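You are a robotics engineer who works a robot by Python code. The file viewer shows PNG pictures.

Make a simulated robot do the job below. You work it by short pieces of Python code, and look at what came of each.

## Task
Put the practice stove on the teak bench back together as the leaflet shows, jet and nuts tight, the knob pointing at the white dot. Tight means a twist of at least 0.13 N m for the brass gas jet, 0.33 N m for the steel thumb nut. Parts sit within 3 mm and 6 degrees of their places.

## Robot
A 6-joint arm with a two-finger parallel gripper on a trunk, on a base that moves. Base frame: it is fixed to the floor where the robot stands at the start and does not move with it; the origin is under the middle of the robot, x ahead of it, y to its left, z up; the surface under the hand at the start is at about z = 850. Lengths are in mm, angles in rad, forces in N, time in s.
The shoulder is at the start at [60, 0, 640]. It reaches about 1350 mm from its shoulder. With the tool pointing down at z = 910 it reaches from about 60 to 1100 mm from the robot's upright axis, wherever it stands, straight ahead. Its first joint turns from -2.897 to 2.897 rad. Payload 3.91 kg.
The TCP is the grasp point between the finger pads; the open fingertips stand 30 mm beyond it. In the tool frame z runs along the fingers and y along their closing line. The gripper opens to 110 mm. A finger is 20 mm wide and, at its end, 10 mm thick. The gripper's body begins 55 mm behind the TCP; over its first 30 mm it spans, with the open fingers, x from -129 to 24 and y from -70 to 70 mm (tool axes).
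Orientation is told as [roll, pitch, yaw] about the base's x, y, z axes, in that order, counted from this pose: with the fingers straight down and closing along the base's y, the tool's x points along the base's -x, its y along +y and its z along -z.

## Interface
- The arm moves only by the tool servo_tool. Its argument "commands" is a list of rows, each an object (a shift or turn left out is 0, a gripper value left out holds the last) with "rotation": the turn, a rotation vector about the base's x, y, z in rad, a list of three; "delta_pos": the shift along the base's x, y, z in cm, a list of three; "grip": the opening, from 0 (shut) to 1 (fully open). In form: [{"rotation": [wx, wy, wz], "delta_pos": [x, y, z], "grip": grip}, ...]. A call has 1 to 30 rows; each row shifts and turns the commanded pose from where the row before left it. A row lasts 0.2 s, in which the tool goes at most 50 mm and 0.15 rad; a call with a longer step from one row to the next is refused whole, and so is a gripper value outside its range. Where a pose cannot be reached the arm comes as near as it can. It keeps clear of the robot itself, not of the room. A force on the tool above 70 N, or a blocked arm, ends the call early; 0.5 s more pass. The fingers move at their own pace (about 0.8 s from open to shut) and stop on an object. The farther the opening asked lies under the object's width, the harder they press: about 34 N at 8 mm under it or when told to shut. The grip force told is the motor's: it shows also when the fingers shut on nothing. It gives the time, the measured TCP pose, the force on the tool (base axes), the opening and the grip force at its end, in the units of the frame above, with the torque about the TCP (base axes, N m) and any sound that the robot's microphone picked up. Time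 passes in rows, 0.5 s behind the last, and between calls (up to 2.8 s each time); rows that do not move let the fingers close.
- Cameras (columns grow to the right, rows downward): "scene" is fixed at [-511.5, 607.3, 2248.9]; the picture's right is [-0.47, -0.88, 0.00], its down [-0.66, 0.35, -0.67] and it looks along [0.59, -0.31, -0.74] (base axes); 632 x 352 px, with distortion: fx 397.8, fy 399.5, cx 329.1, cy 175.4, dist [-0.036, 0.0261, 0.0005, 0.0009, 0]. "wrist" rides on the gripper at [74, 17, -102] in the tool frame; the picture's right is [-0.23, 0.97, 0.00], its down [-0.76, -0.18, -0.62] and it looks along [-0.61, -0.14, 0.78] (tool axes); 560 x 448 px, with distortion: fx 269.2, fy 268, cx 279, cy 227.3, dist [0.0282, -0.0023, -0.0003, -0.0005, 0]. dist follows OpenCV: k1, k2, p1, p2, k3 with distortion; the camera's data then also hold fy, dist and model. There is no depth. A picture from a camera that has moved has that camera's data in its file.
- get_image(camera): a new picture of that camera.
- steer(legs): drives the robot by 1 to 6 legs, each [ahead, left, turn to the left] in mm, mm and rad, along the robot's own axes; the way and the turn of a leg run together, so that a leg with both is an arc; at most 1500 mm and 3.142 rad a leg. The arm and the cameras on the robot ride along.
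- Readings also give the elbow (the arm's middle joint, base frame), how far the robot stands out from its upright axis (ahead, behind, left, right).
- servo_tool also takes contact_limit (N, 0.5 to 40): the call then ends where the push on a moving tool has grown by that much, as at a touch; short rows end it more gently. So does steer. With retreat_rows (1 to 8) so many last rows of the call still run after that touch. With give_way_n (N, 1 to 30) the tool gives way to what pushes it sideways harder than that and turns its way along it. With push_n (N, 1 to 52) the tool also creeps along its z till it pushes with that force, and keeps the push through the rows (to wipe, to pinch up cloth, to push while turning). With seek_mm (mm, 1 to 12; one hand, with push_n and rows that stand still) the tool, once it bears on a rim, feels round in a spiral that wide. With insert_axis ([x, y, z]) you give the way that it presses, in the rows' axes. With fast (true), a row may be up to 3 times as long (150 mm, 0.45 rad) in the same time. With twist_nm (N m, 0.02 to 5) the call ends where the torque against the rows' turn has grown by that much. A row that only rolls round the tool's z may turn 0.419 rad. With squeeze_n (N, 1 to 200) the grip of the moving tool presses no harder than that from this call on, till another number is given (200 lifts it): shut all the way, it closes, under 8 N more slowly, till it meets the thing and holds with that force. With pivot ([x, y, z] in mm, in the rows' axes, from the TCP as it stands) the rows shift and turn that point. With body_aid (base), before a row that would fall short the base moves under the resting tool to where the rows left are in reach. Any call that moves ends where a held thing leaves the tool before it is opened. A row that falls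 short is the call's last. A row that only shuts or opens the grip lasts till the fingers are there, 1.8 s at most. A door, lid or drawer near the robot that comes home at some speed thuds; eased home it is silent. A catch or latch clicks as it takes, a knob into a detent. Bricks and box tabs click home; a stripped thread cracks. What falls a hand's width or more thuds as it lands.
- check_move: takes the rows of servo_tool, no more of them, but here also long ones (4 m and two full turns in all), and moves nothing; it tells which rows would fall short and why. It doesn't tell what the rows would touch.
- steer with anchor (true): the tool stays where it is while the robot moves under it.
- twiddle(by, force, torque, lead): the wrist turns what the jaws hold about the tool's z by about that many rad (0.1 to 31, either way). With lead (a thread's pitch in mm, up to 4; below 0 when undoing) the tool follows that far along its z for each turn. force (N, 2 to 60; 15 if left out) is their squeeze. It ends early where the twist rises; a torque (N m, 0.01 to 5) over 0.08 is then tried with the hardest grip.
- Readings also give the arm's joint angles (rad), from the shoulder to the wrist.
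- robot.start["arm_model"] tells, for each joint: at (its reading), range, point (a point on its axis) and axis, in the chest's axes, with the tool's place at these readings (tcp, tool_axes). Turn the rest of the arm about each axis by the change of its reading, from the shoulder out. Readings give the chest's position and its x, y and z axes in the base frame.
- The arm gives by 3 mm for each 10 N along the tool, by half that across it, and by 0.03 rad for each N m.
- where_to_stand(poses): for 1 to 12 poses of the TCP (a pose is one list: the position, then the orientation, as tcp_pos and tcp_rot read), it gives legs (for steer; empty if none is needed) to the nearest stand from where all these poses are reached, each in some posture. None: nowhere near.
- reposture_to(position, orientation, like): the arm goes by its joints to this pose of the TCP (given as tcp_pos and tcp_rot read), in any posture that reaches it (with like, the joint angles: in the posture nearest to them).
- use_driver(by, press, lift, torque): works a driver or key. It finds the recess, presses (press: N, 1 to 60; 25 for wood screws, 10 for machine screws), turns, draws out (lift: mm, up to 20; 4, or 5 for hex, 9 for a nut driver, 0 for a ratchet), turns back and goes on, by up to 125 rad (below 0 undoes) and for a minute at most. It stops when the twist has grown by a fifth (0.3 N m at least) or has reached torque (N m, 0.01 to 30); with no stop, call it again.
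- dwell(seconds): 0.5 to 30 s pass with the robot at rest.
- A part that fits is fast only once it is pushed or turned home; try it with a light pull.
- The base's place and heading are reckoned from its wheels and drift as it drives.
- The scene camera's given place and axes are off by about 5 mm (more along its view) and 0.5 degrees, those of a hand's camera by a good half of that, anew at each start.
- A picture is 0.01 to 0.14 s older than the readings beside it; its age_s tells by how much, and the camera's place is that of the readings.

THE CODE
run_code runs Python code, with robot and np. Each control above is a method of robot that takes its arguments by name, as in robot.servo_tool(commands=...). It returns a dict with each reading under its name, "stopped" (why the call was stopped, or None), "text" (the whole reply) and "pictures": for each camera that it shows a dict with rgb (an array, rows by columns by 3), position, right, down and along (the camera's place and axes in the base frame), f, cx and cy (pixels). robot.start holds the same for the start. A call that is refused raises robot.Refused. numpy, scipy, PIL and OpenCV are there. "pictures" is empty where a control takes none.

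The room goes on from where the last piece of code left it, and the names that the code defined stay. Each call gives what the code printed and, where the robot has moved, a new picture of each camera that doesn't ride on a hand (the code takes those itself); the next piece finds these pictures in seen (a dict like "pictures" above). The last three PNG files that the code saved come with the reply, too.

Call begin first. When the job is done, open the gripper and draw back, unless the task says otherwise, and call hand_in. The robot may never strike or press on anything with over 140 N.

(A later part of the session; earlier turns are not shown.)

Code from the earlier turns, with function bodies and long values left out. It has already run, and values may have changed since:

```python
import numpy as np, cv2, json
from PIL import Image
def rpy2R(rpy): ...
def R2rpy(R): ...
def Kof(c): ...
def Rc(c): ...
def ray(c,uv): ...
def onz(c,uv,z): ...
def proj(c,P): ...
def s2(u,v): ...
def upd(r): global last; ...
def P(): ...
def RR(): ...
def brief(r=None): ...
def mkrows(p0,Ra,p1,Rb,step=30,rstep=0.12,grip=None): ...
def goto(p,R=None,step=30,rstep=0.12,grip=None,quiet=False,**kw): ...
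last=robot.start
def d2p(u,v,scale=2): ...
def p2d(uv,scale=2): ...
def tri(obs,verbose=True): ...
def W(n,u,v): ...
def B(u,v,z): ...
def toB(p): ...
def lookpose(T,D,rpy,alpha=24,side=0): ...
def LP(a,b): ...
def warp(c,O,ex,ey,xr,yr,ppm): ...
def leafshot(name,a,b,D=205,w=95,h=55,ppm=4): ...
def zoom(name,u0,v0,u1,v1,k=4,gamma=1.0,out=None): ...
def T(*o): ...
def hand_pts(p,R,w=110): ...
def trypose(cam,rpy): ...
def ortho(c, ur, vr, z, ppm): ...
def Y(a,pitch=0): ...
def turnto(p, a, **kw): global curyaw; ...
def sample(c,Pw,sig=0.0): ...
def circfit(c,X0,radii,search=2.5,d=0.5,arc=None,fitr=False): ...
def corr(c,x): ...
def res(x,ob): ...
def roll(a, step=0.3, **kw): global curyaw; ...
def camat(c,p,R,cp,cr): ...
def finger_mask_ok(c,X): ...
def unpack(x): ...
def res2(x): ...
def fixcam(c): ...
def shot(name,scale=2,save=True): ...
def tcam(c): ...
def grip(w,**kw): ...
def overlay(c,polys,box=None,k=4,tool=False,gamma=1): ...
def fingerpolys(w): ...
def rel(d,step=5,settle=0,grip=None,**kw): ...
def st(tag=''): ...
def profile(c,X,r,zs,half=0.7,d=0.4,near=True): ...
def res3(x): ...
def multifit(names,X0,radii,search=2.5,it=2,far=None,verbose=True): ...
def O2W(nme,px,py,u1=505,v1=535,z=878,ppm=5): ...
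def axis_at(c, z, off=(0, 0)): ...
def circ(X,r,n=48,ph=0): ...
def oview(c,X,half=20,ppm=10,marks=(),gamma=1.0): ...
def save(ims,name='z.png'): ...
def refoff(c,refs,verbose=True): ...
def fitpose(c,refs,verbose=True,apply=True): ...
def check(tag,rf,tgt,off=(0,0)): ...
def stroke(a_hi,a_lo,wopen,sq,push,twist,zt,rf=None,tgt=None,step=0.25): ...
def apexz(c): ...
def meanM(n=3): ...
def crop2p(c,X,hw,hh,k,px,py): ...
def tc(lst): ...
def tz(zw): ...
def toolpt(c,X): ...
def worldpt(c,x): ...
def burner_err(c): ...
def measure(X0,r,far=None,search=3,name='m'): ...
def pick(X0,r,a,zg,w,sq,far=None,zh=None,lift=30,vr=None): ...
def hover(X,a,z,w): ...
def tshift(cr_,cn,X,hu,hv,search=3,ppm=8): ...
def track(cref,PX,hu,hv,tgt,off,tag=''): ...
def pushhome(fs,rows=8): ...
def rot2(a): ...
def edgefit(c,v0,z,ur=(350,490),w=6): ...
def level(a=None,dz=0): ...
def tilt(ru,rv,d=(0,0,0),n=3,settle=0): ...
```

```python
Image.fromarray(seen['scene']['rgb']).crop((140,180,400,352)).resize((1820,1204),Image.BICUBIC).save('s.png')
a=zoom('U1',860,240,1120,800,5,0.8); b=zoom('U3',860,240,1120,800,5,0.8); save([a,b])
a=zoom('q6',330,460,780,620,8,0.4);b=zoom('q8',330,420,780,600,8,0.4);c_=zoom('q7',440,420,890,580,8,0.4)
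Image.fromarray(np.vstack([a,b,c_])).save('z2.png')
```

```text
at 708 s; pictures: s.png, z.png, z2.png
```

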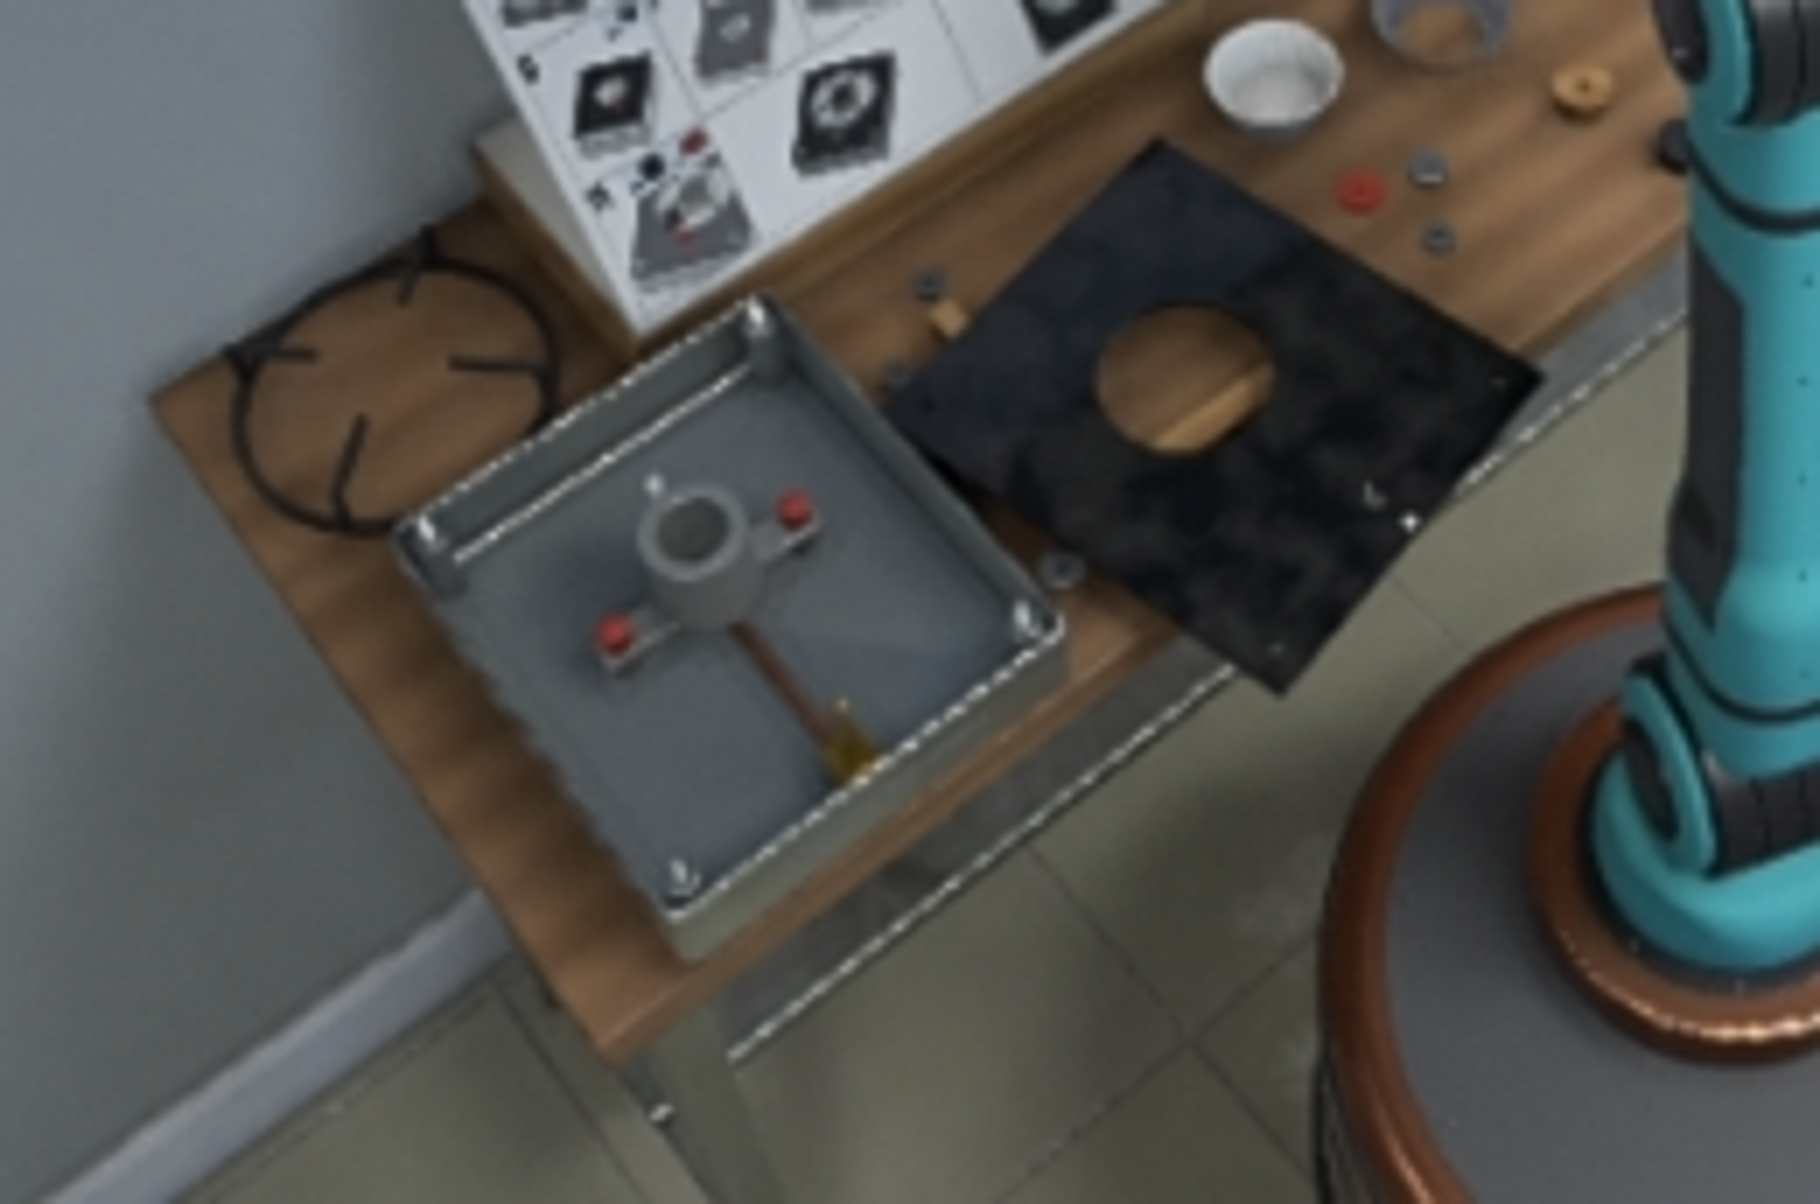

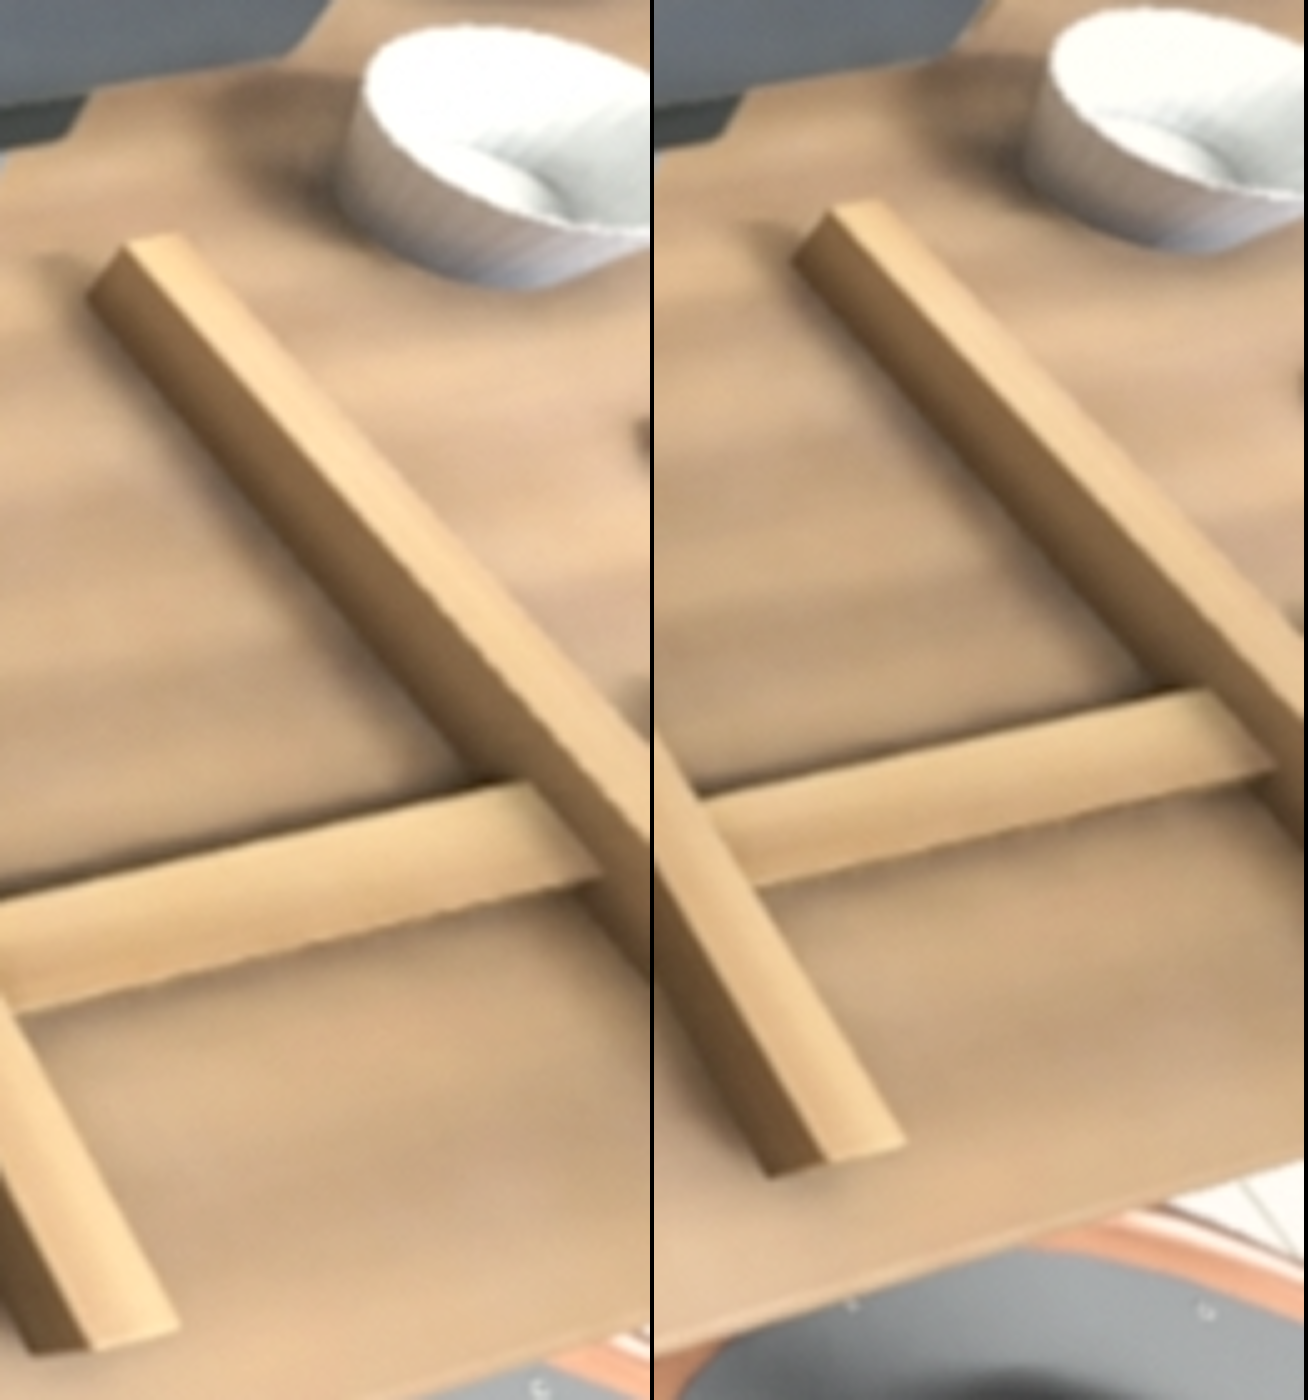

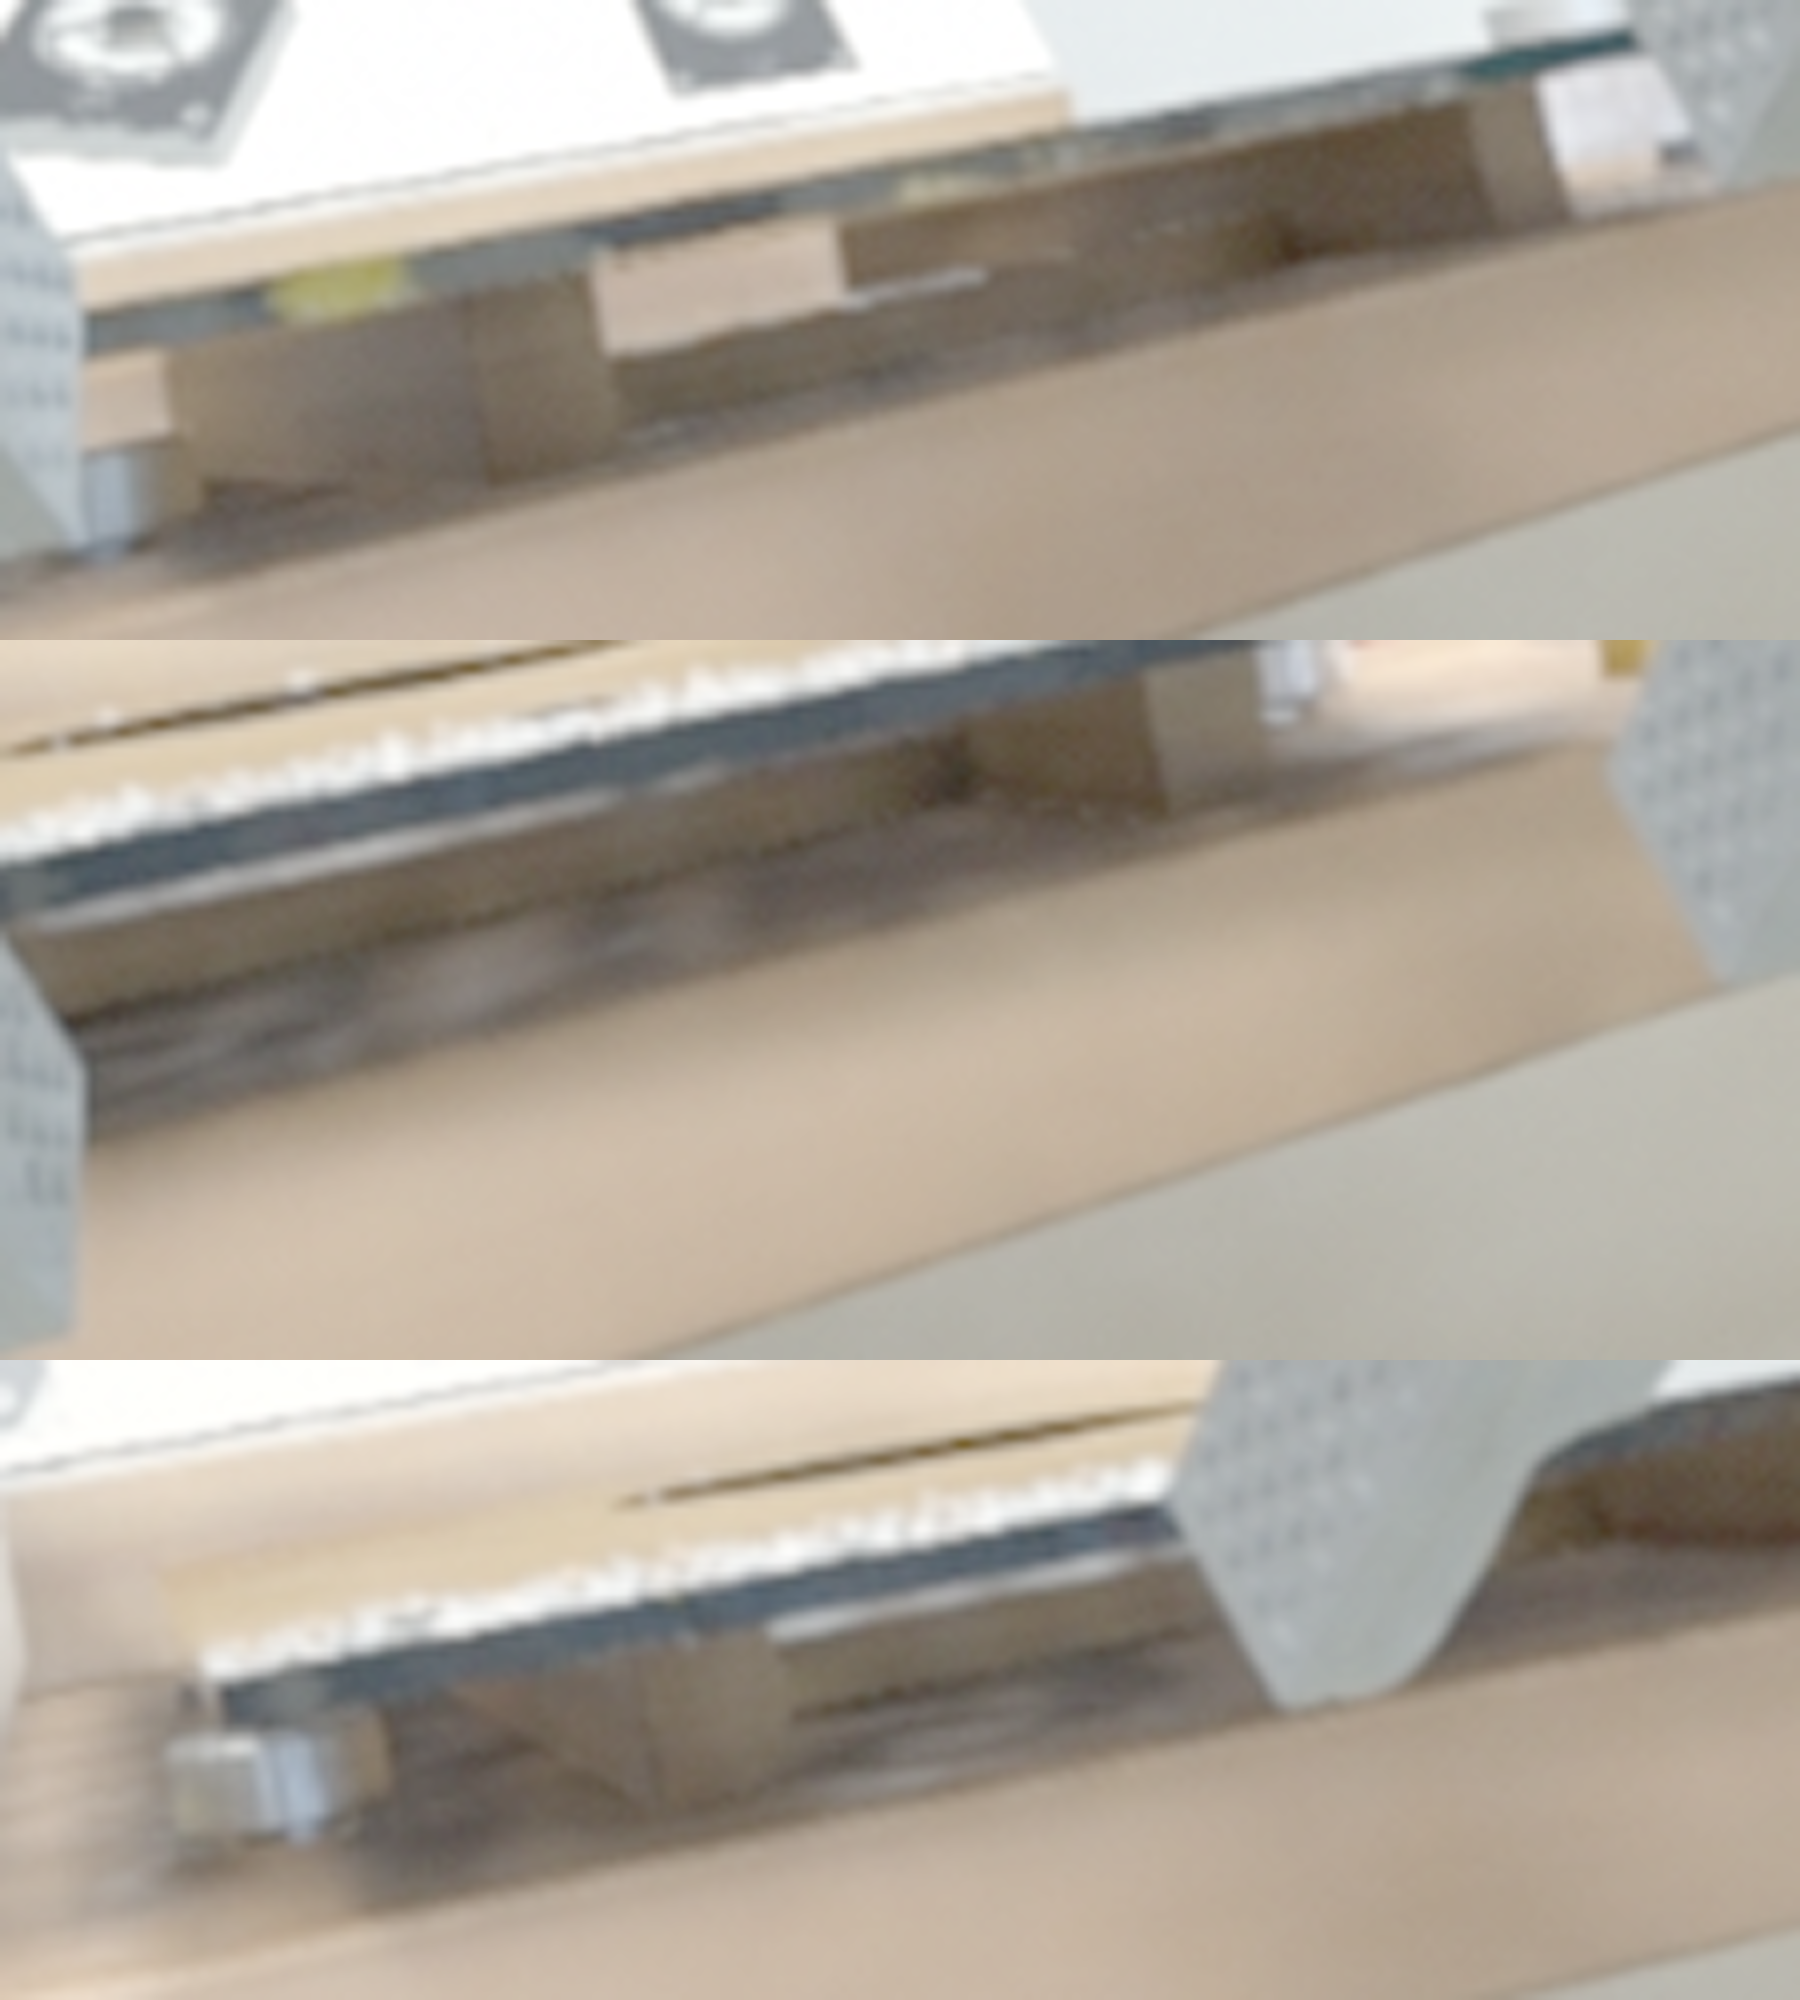

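```python
sc=seen['scene']; uv=(140+660/7-.43,180+1110/7-.43)
for z in(0,200,400): print(z,toB(onz(sc,uv,z)).round(0))
turnto(B(540,-260,1080),-np.pi/2); turnto(B(420,0,1100),0); turnto(B(300,560,1080),0)
goto(B(150,600,1000),Y(0,-0.15),quiet=True); upd(robot.dwell(seconds=0.5)); shot('W0'); st()
goto(B(300,600,1100),Y(-0.6),quiet=True); goto(B(600,640,1060),Y(-1.45,0),quiet=True); goto(B(660,600,1010),Y(-1.57,-0.55),quiet=True); curyaw=-1.57; upd(robot.dwell(seconds=0.5)); shot('W1'); st()
```

```text
0 [598. 579.   0.]
200 [513. 590. 200.]
400 [428. 602. 400.]
 B [ 149.2  600.6 1001.9] rot [ 0.001 -0.149 -0.003] F [ 0.1 -0.4 -0.2] M [ 0.01 -0.01 -0.01] w 109.8 gf 0.2 | 
 B [ 648.5  606.6 1021.2] rot [ 1.000e-03 -4.480e-01 -1.548e+00] F [ 0.8  0.2 -0.3] M [-0.01  0.02  0.01] w 109.8 gf 0.1 |
at 726 s; pictures: scene, W0.png, W1.png
```

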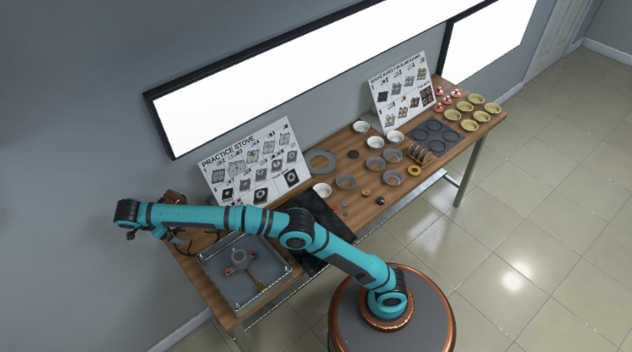

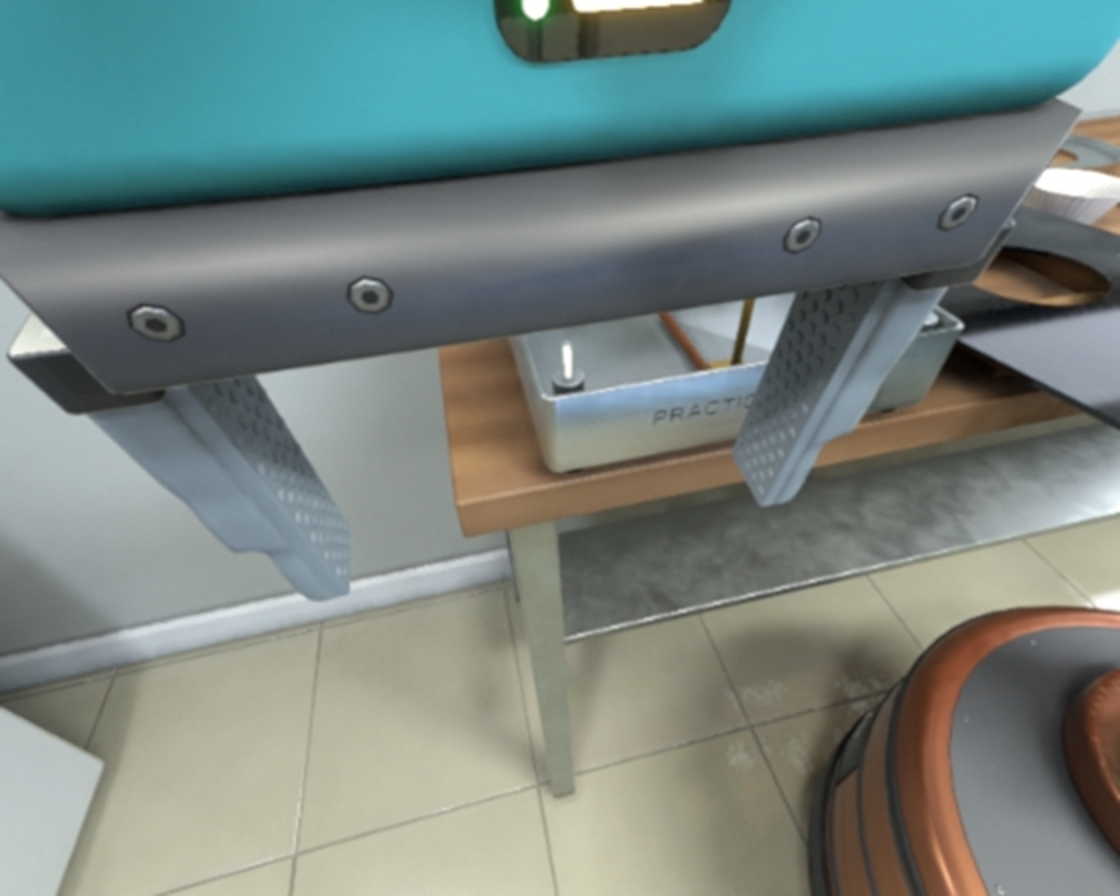

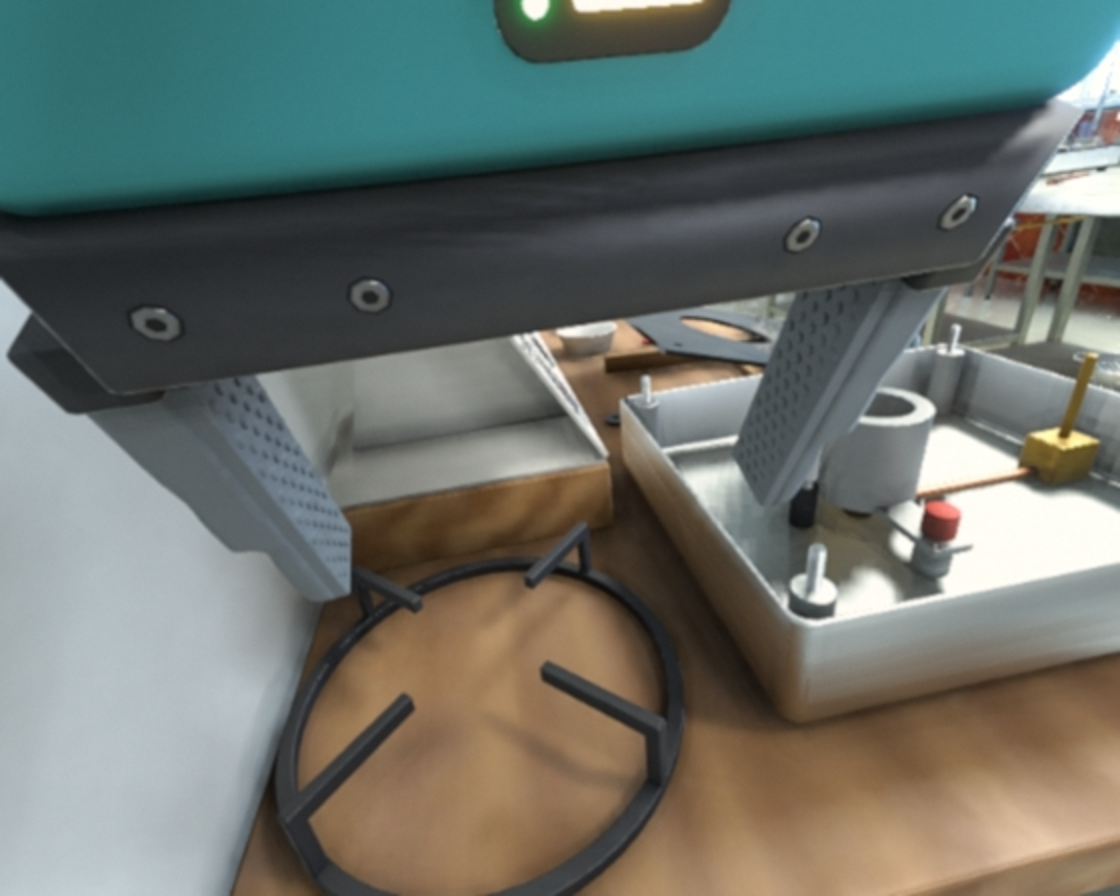

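```python
print(last['text'])
print(toB(np.array(last['elbow'])))
Image.fromarray(np.hstack([np.array(Image.fromarray(s_['rgb']).crop((250,170,410,320)).resize((960,900),Image.BICUBIC)) for s_ in(sc,seen['scene'])])).save('s.png')
zoom('W1',520,290,820,450,12,0.8,'z.png');
```

```text
clock: 725.8
tcp_pos: [489.4, 740.9, 1021.2]
tcp_rot: [0.001, -0.448, -1.313]
force: [0.7, 0.4, -0.3]
mean force: [-0.41, 0.0, -0.08]
moment: [-0.01, 0.02, 0.01]
width: 109.8
gripper_force: 0.1
joint angles: [-1.114, 0.611, 0.0, 0.841, -0.321, 2.011, 2.335]
elbow: [226.3, 341.0, 1099.0]
the upper arm leant on something, up to 9 N
robot x, y, heading: [2.3, 0.3, 0.002]
stands out: [562.0, 305.0, 891.0, 305.0]
chest position: [62.4, 2.9, 638.7]
chest axes: [[1.0, 0.0, -0.0026], [0.0, 1.0, -0.004], [0.0026, 0.004, 1.0]]
[ 299.4794535   278.93502277 1099.        ]
at 726 s; pictures: s.png, z.png
```

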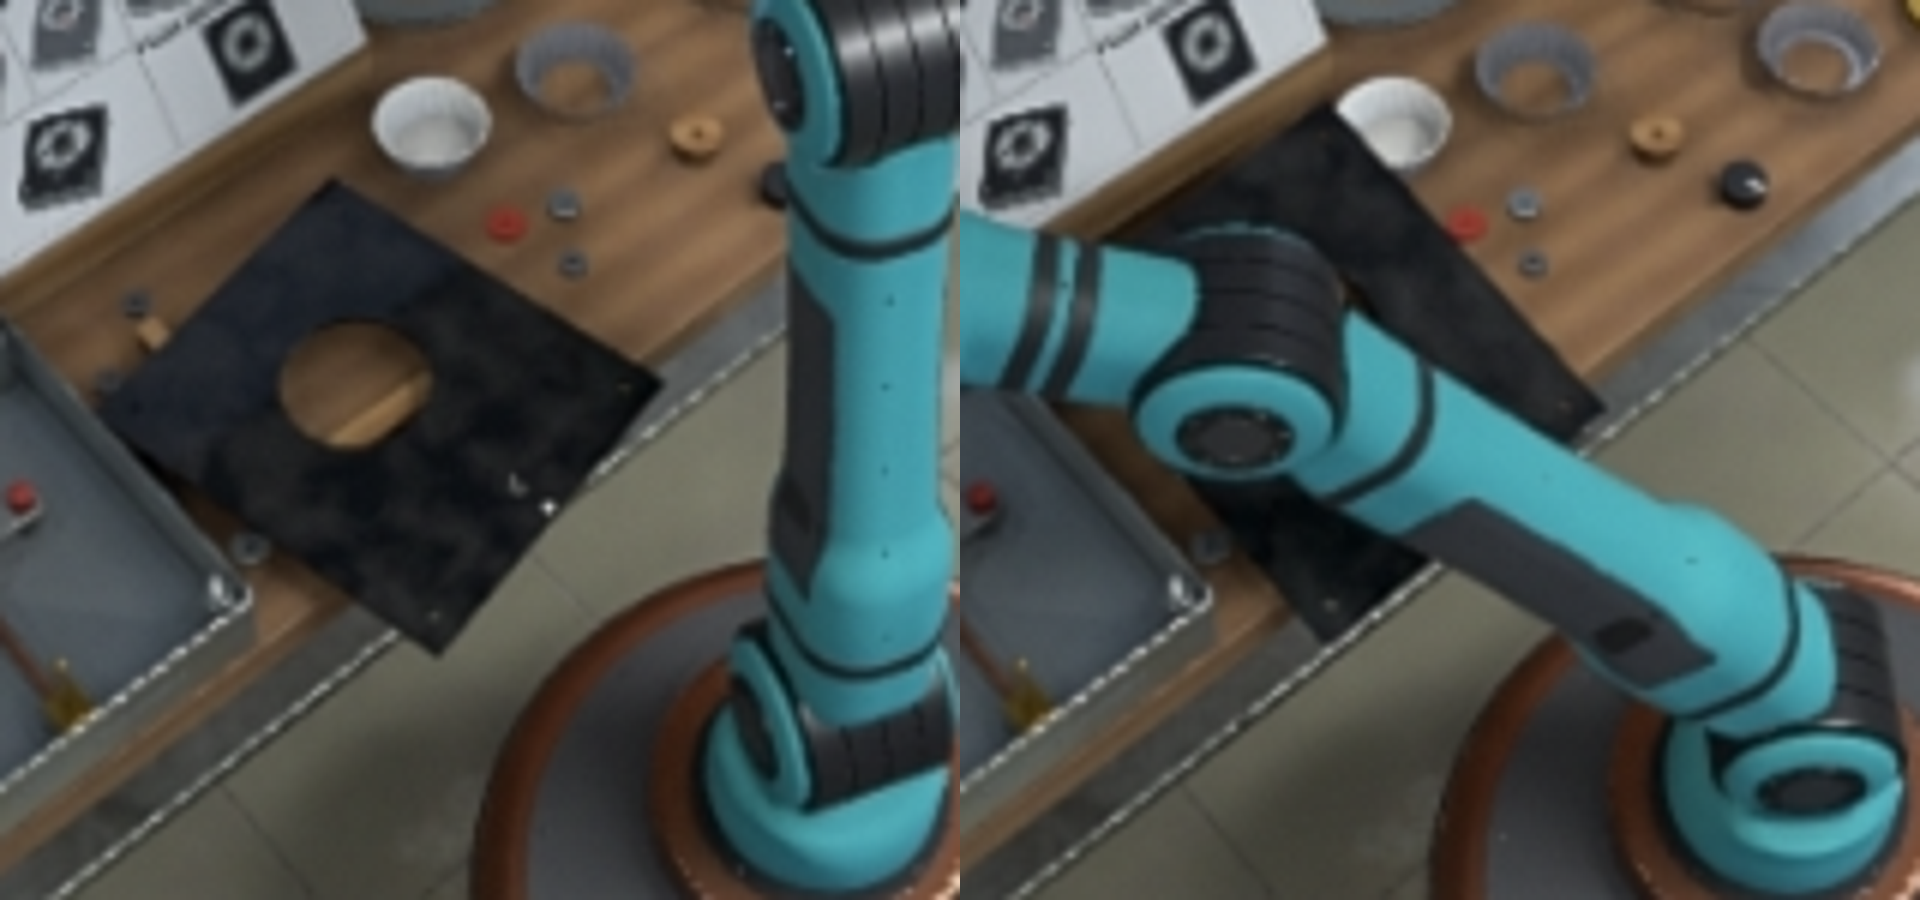

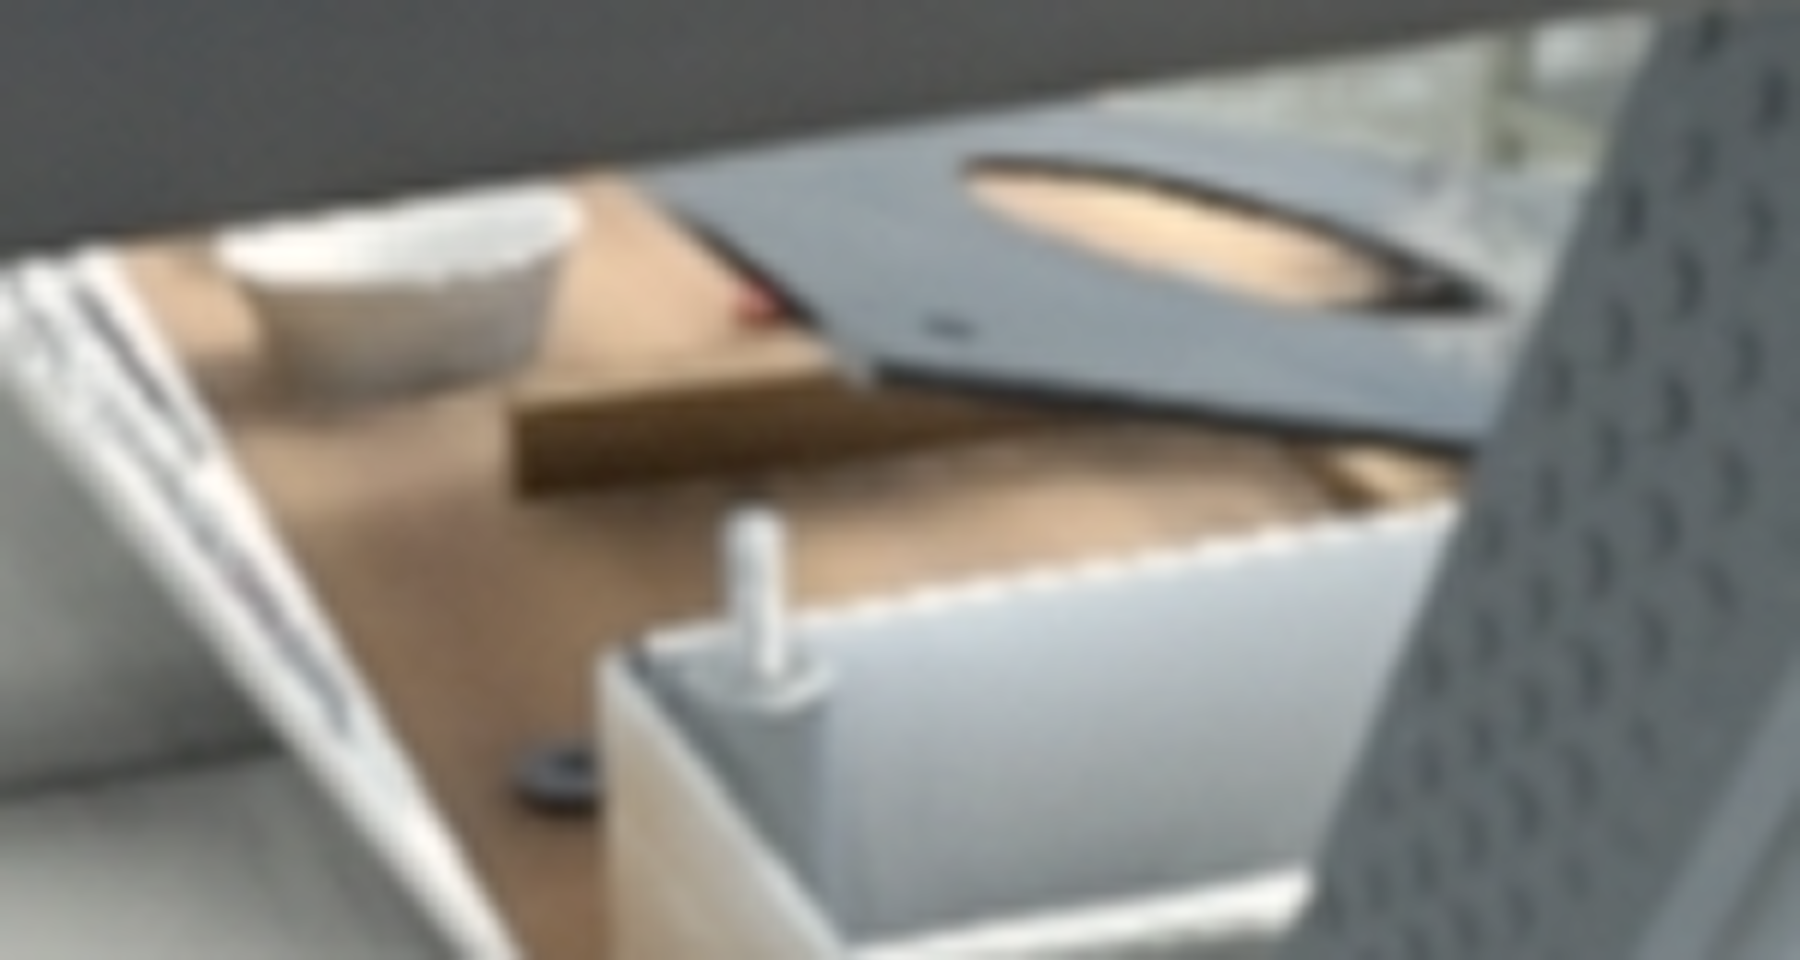

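```python
def notes(r=None):
    r=r or last
    return [l for l in r['text'].split('\n') if any(w in l for w in('leant','heard','short','blocked','bump','left the','slid','slip'))]
def upd(r):
    global last
    last=r
    n_=[l for l in notes(r) if 'heard' not in l or True]
    if n_: print('   NOTE:',n_)
    return r
p0=P();R0_=RR(); p1=B(560,560,1060); R1=Y(-1.5,0)
rows=mkrows(p0,R0_,p1,R1,step=2.0,rstep=0.008); print(len(rows))
for i in range(0,len(rows),15):
    upd(robot.servo_tool(commands=rows[i:i+15])); print(last['joint angles'],last['stopped'])
    if last['stopped']: break
st()
```

```text
57
   NOTE: ['the upper arm leant on something, up to 10 N']
[-1.108, 0.515, 0.0, 0.963, -0.23, 1.897, 2.354] None
[-1.101, 0.429, 0.0, 1.066, -0.147, 1.794, 2.368] None
[-1.093, 0.347, 0.0, 1.166, -0.059, 1.688, 2.363] None
[-1.084, 0.286, 0.0, 1.236, 0.003, 1.618, 2.346] None
 B [ 561.2  557.  1059.8] rot [-0.006  0.003 -1.498] F [-0.5  0.2  0.1] M [-0.03 -0.07  0.02] w 109.8 gf 0.2 |
at 738 s; pictures: scene
```

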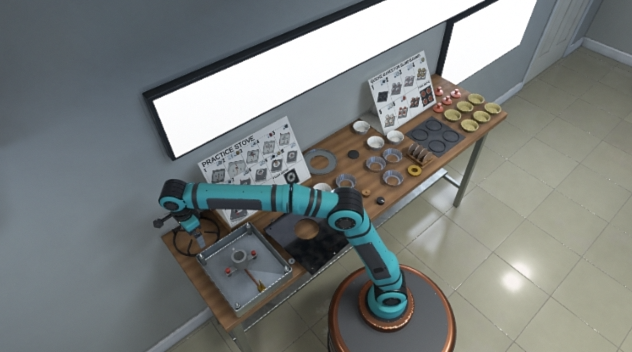

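```python
curyaw=-1.5
turnto(B(440,400,1080),-1.0); turnto(B(420,200,1090),0); goto(B(420,200,1100),Y(0,0.15),quiet=True); upd(robot.dwell(seconds=0.5)); shot('X0')
goto(B(300,160,1100),Y(0,0.15),quiet=True); upd(robot.dwell(seconds=0.5)); shot('X1')
```

```text
at 747 s; pictures: scene, X0.png, X1.png
```

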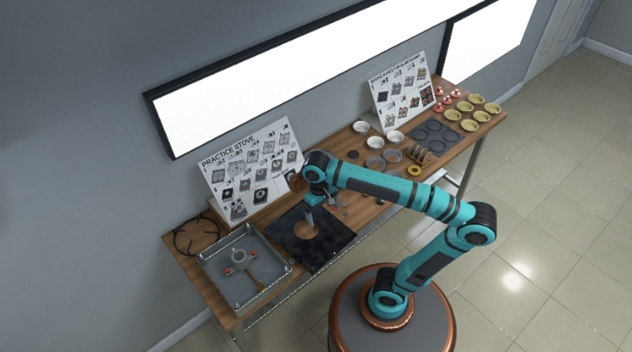

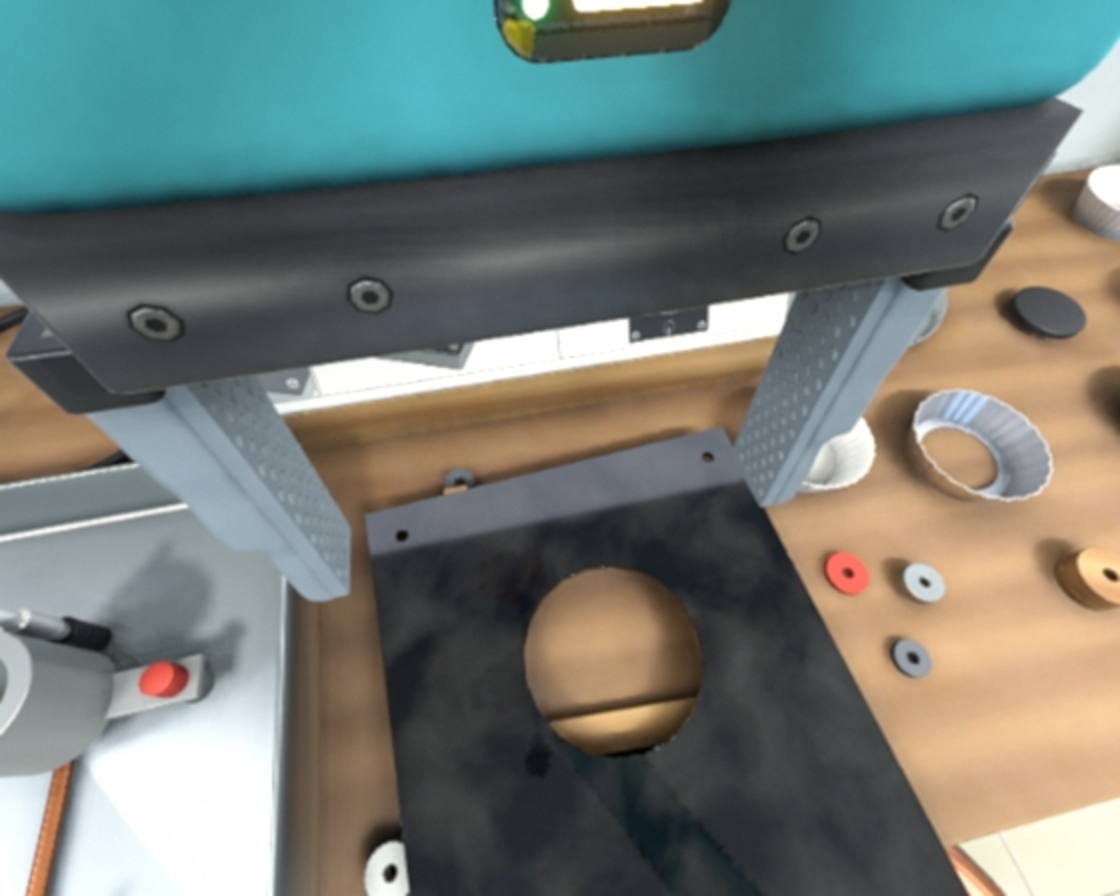

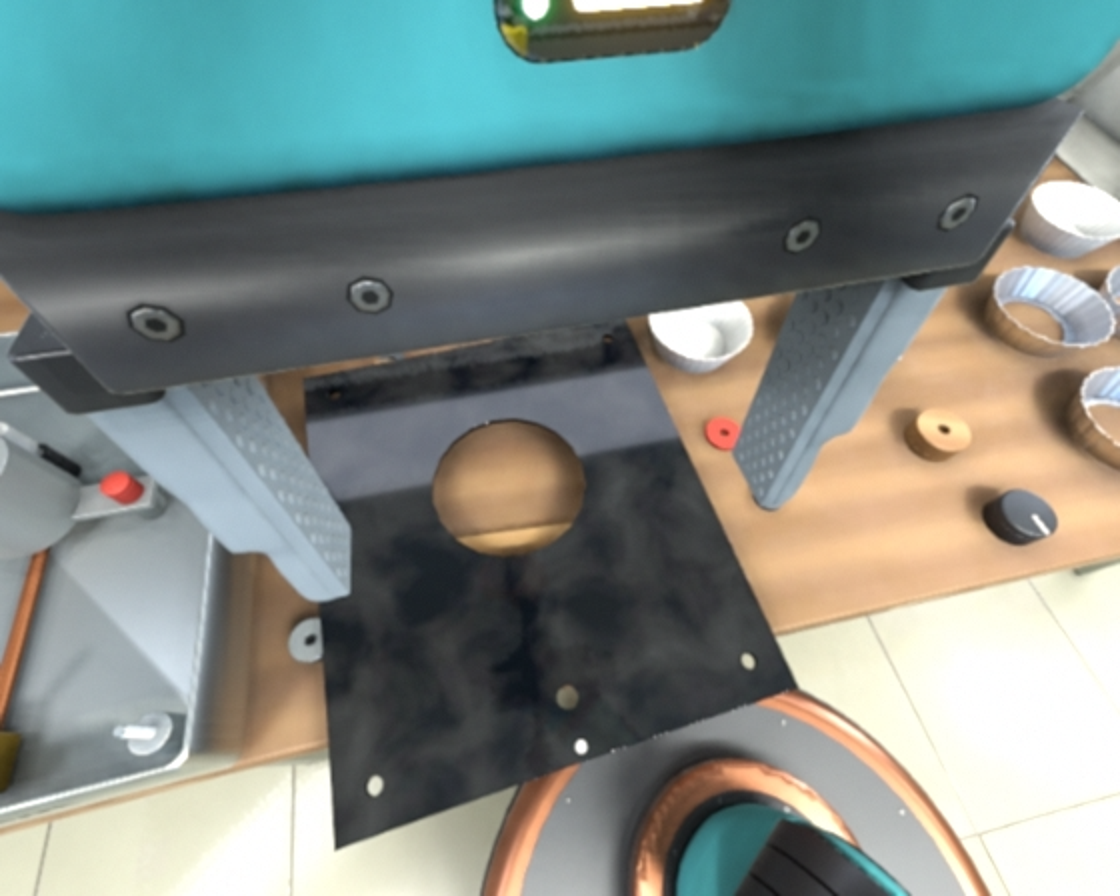

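```python
sc=seen['scene']
Image.fromarray(sc['rgb']).crop((400,60,530,170)).resize((1300,1100),Image.BICUBIC).save('s.png')
goto(B(400,-200,1130),Y(0),quiet=True); goto(B(400,-600,1130),Y(-0.5),quiet=True); 
p=B(430,-870,1050);R=Y(-0.55,-0.45); t=robot.check_move(commands=mkrows(P(),RR(),p,R))['text']; print(t)
if t.startswith('every'): goto(p,R,step=20); upd(robot.dwell(seconds=0.5)); shot('X2'); print(last['joint angles'])
```

```text
every row is in reach
t 757.2 pos [619.3, -744.7, 1050.8] rot [0.004, -0.454, -0.31] F [-0.9, -0.5, 0.2] M [0.01, 0.02, 0.0] w 109.8 gf 0.0 stop None {}
[0.988, 0.478, 0.0, 1.005, 0.291, 1.306, -0.705]
at 758 s; pictures: scene, s.png, X2.png
```

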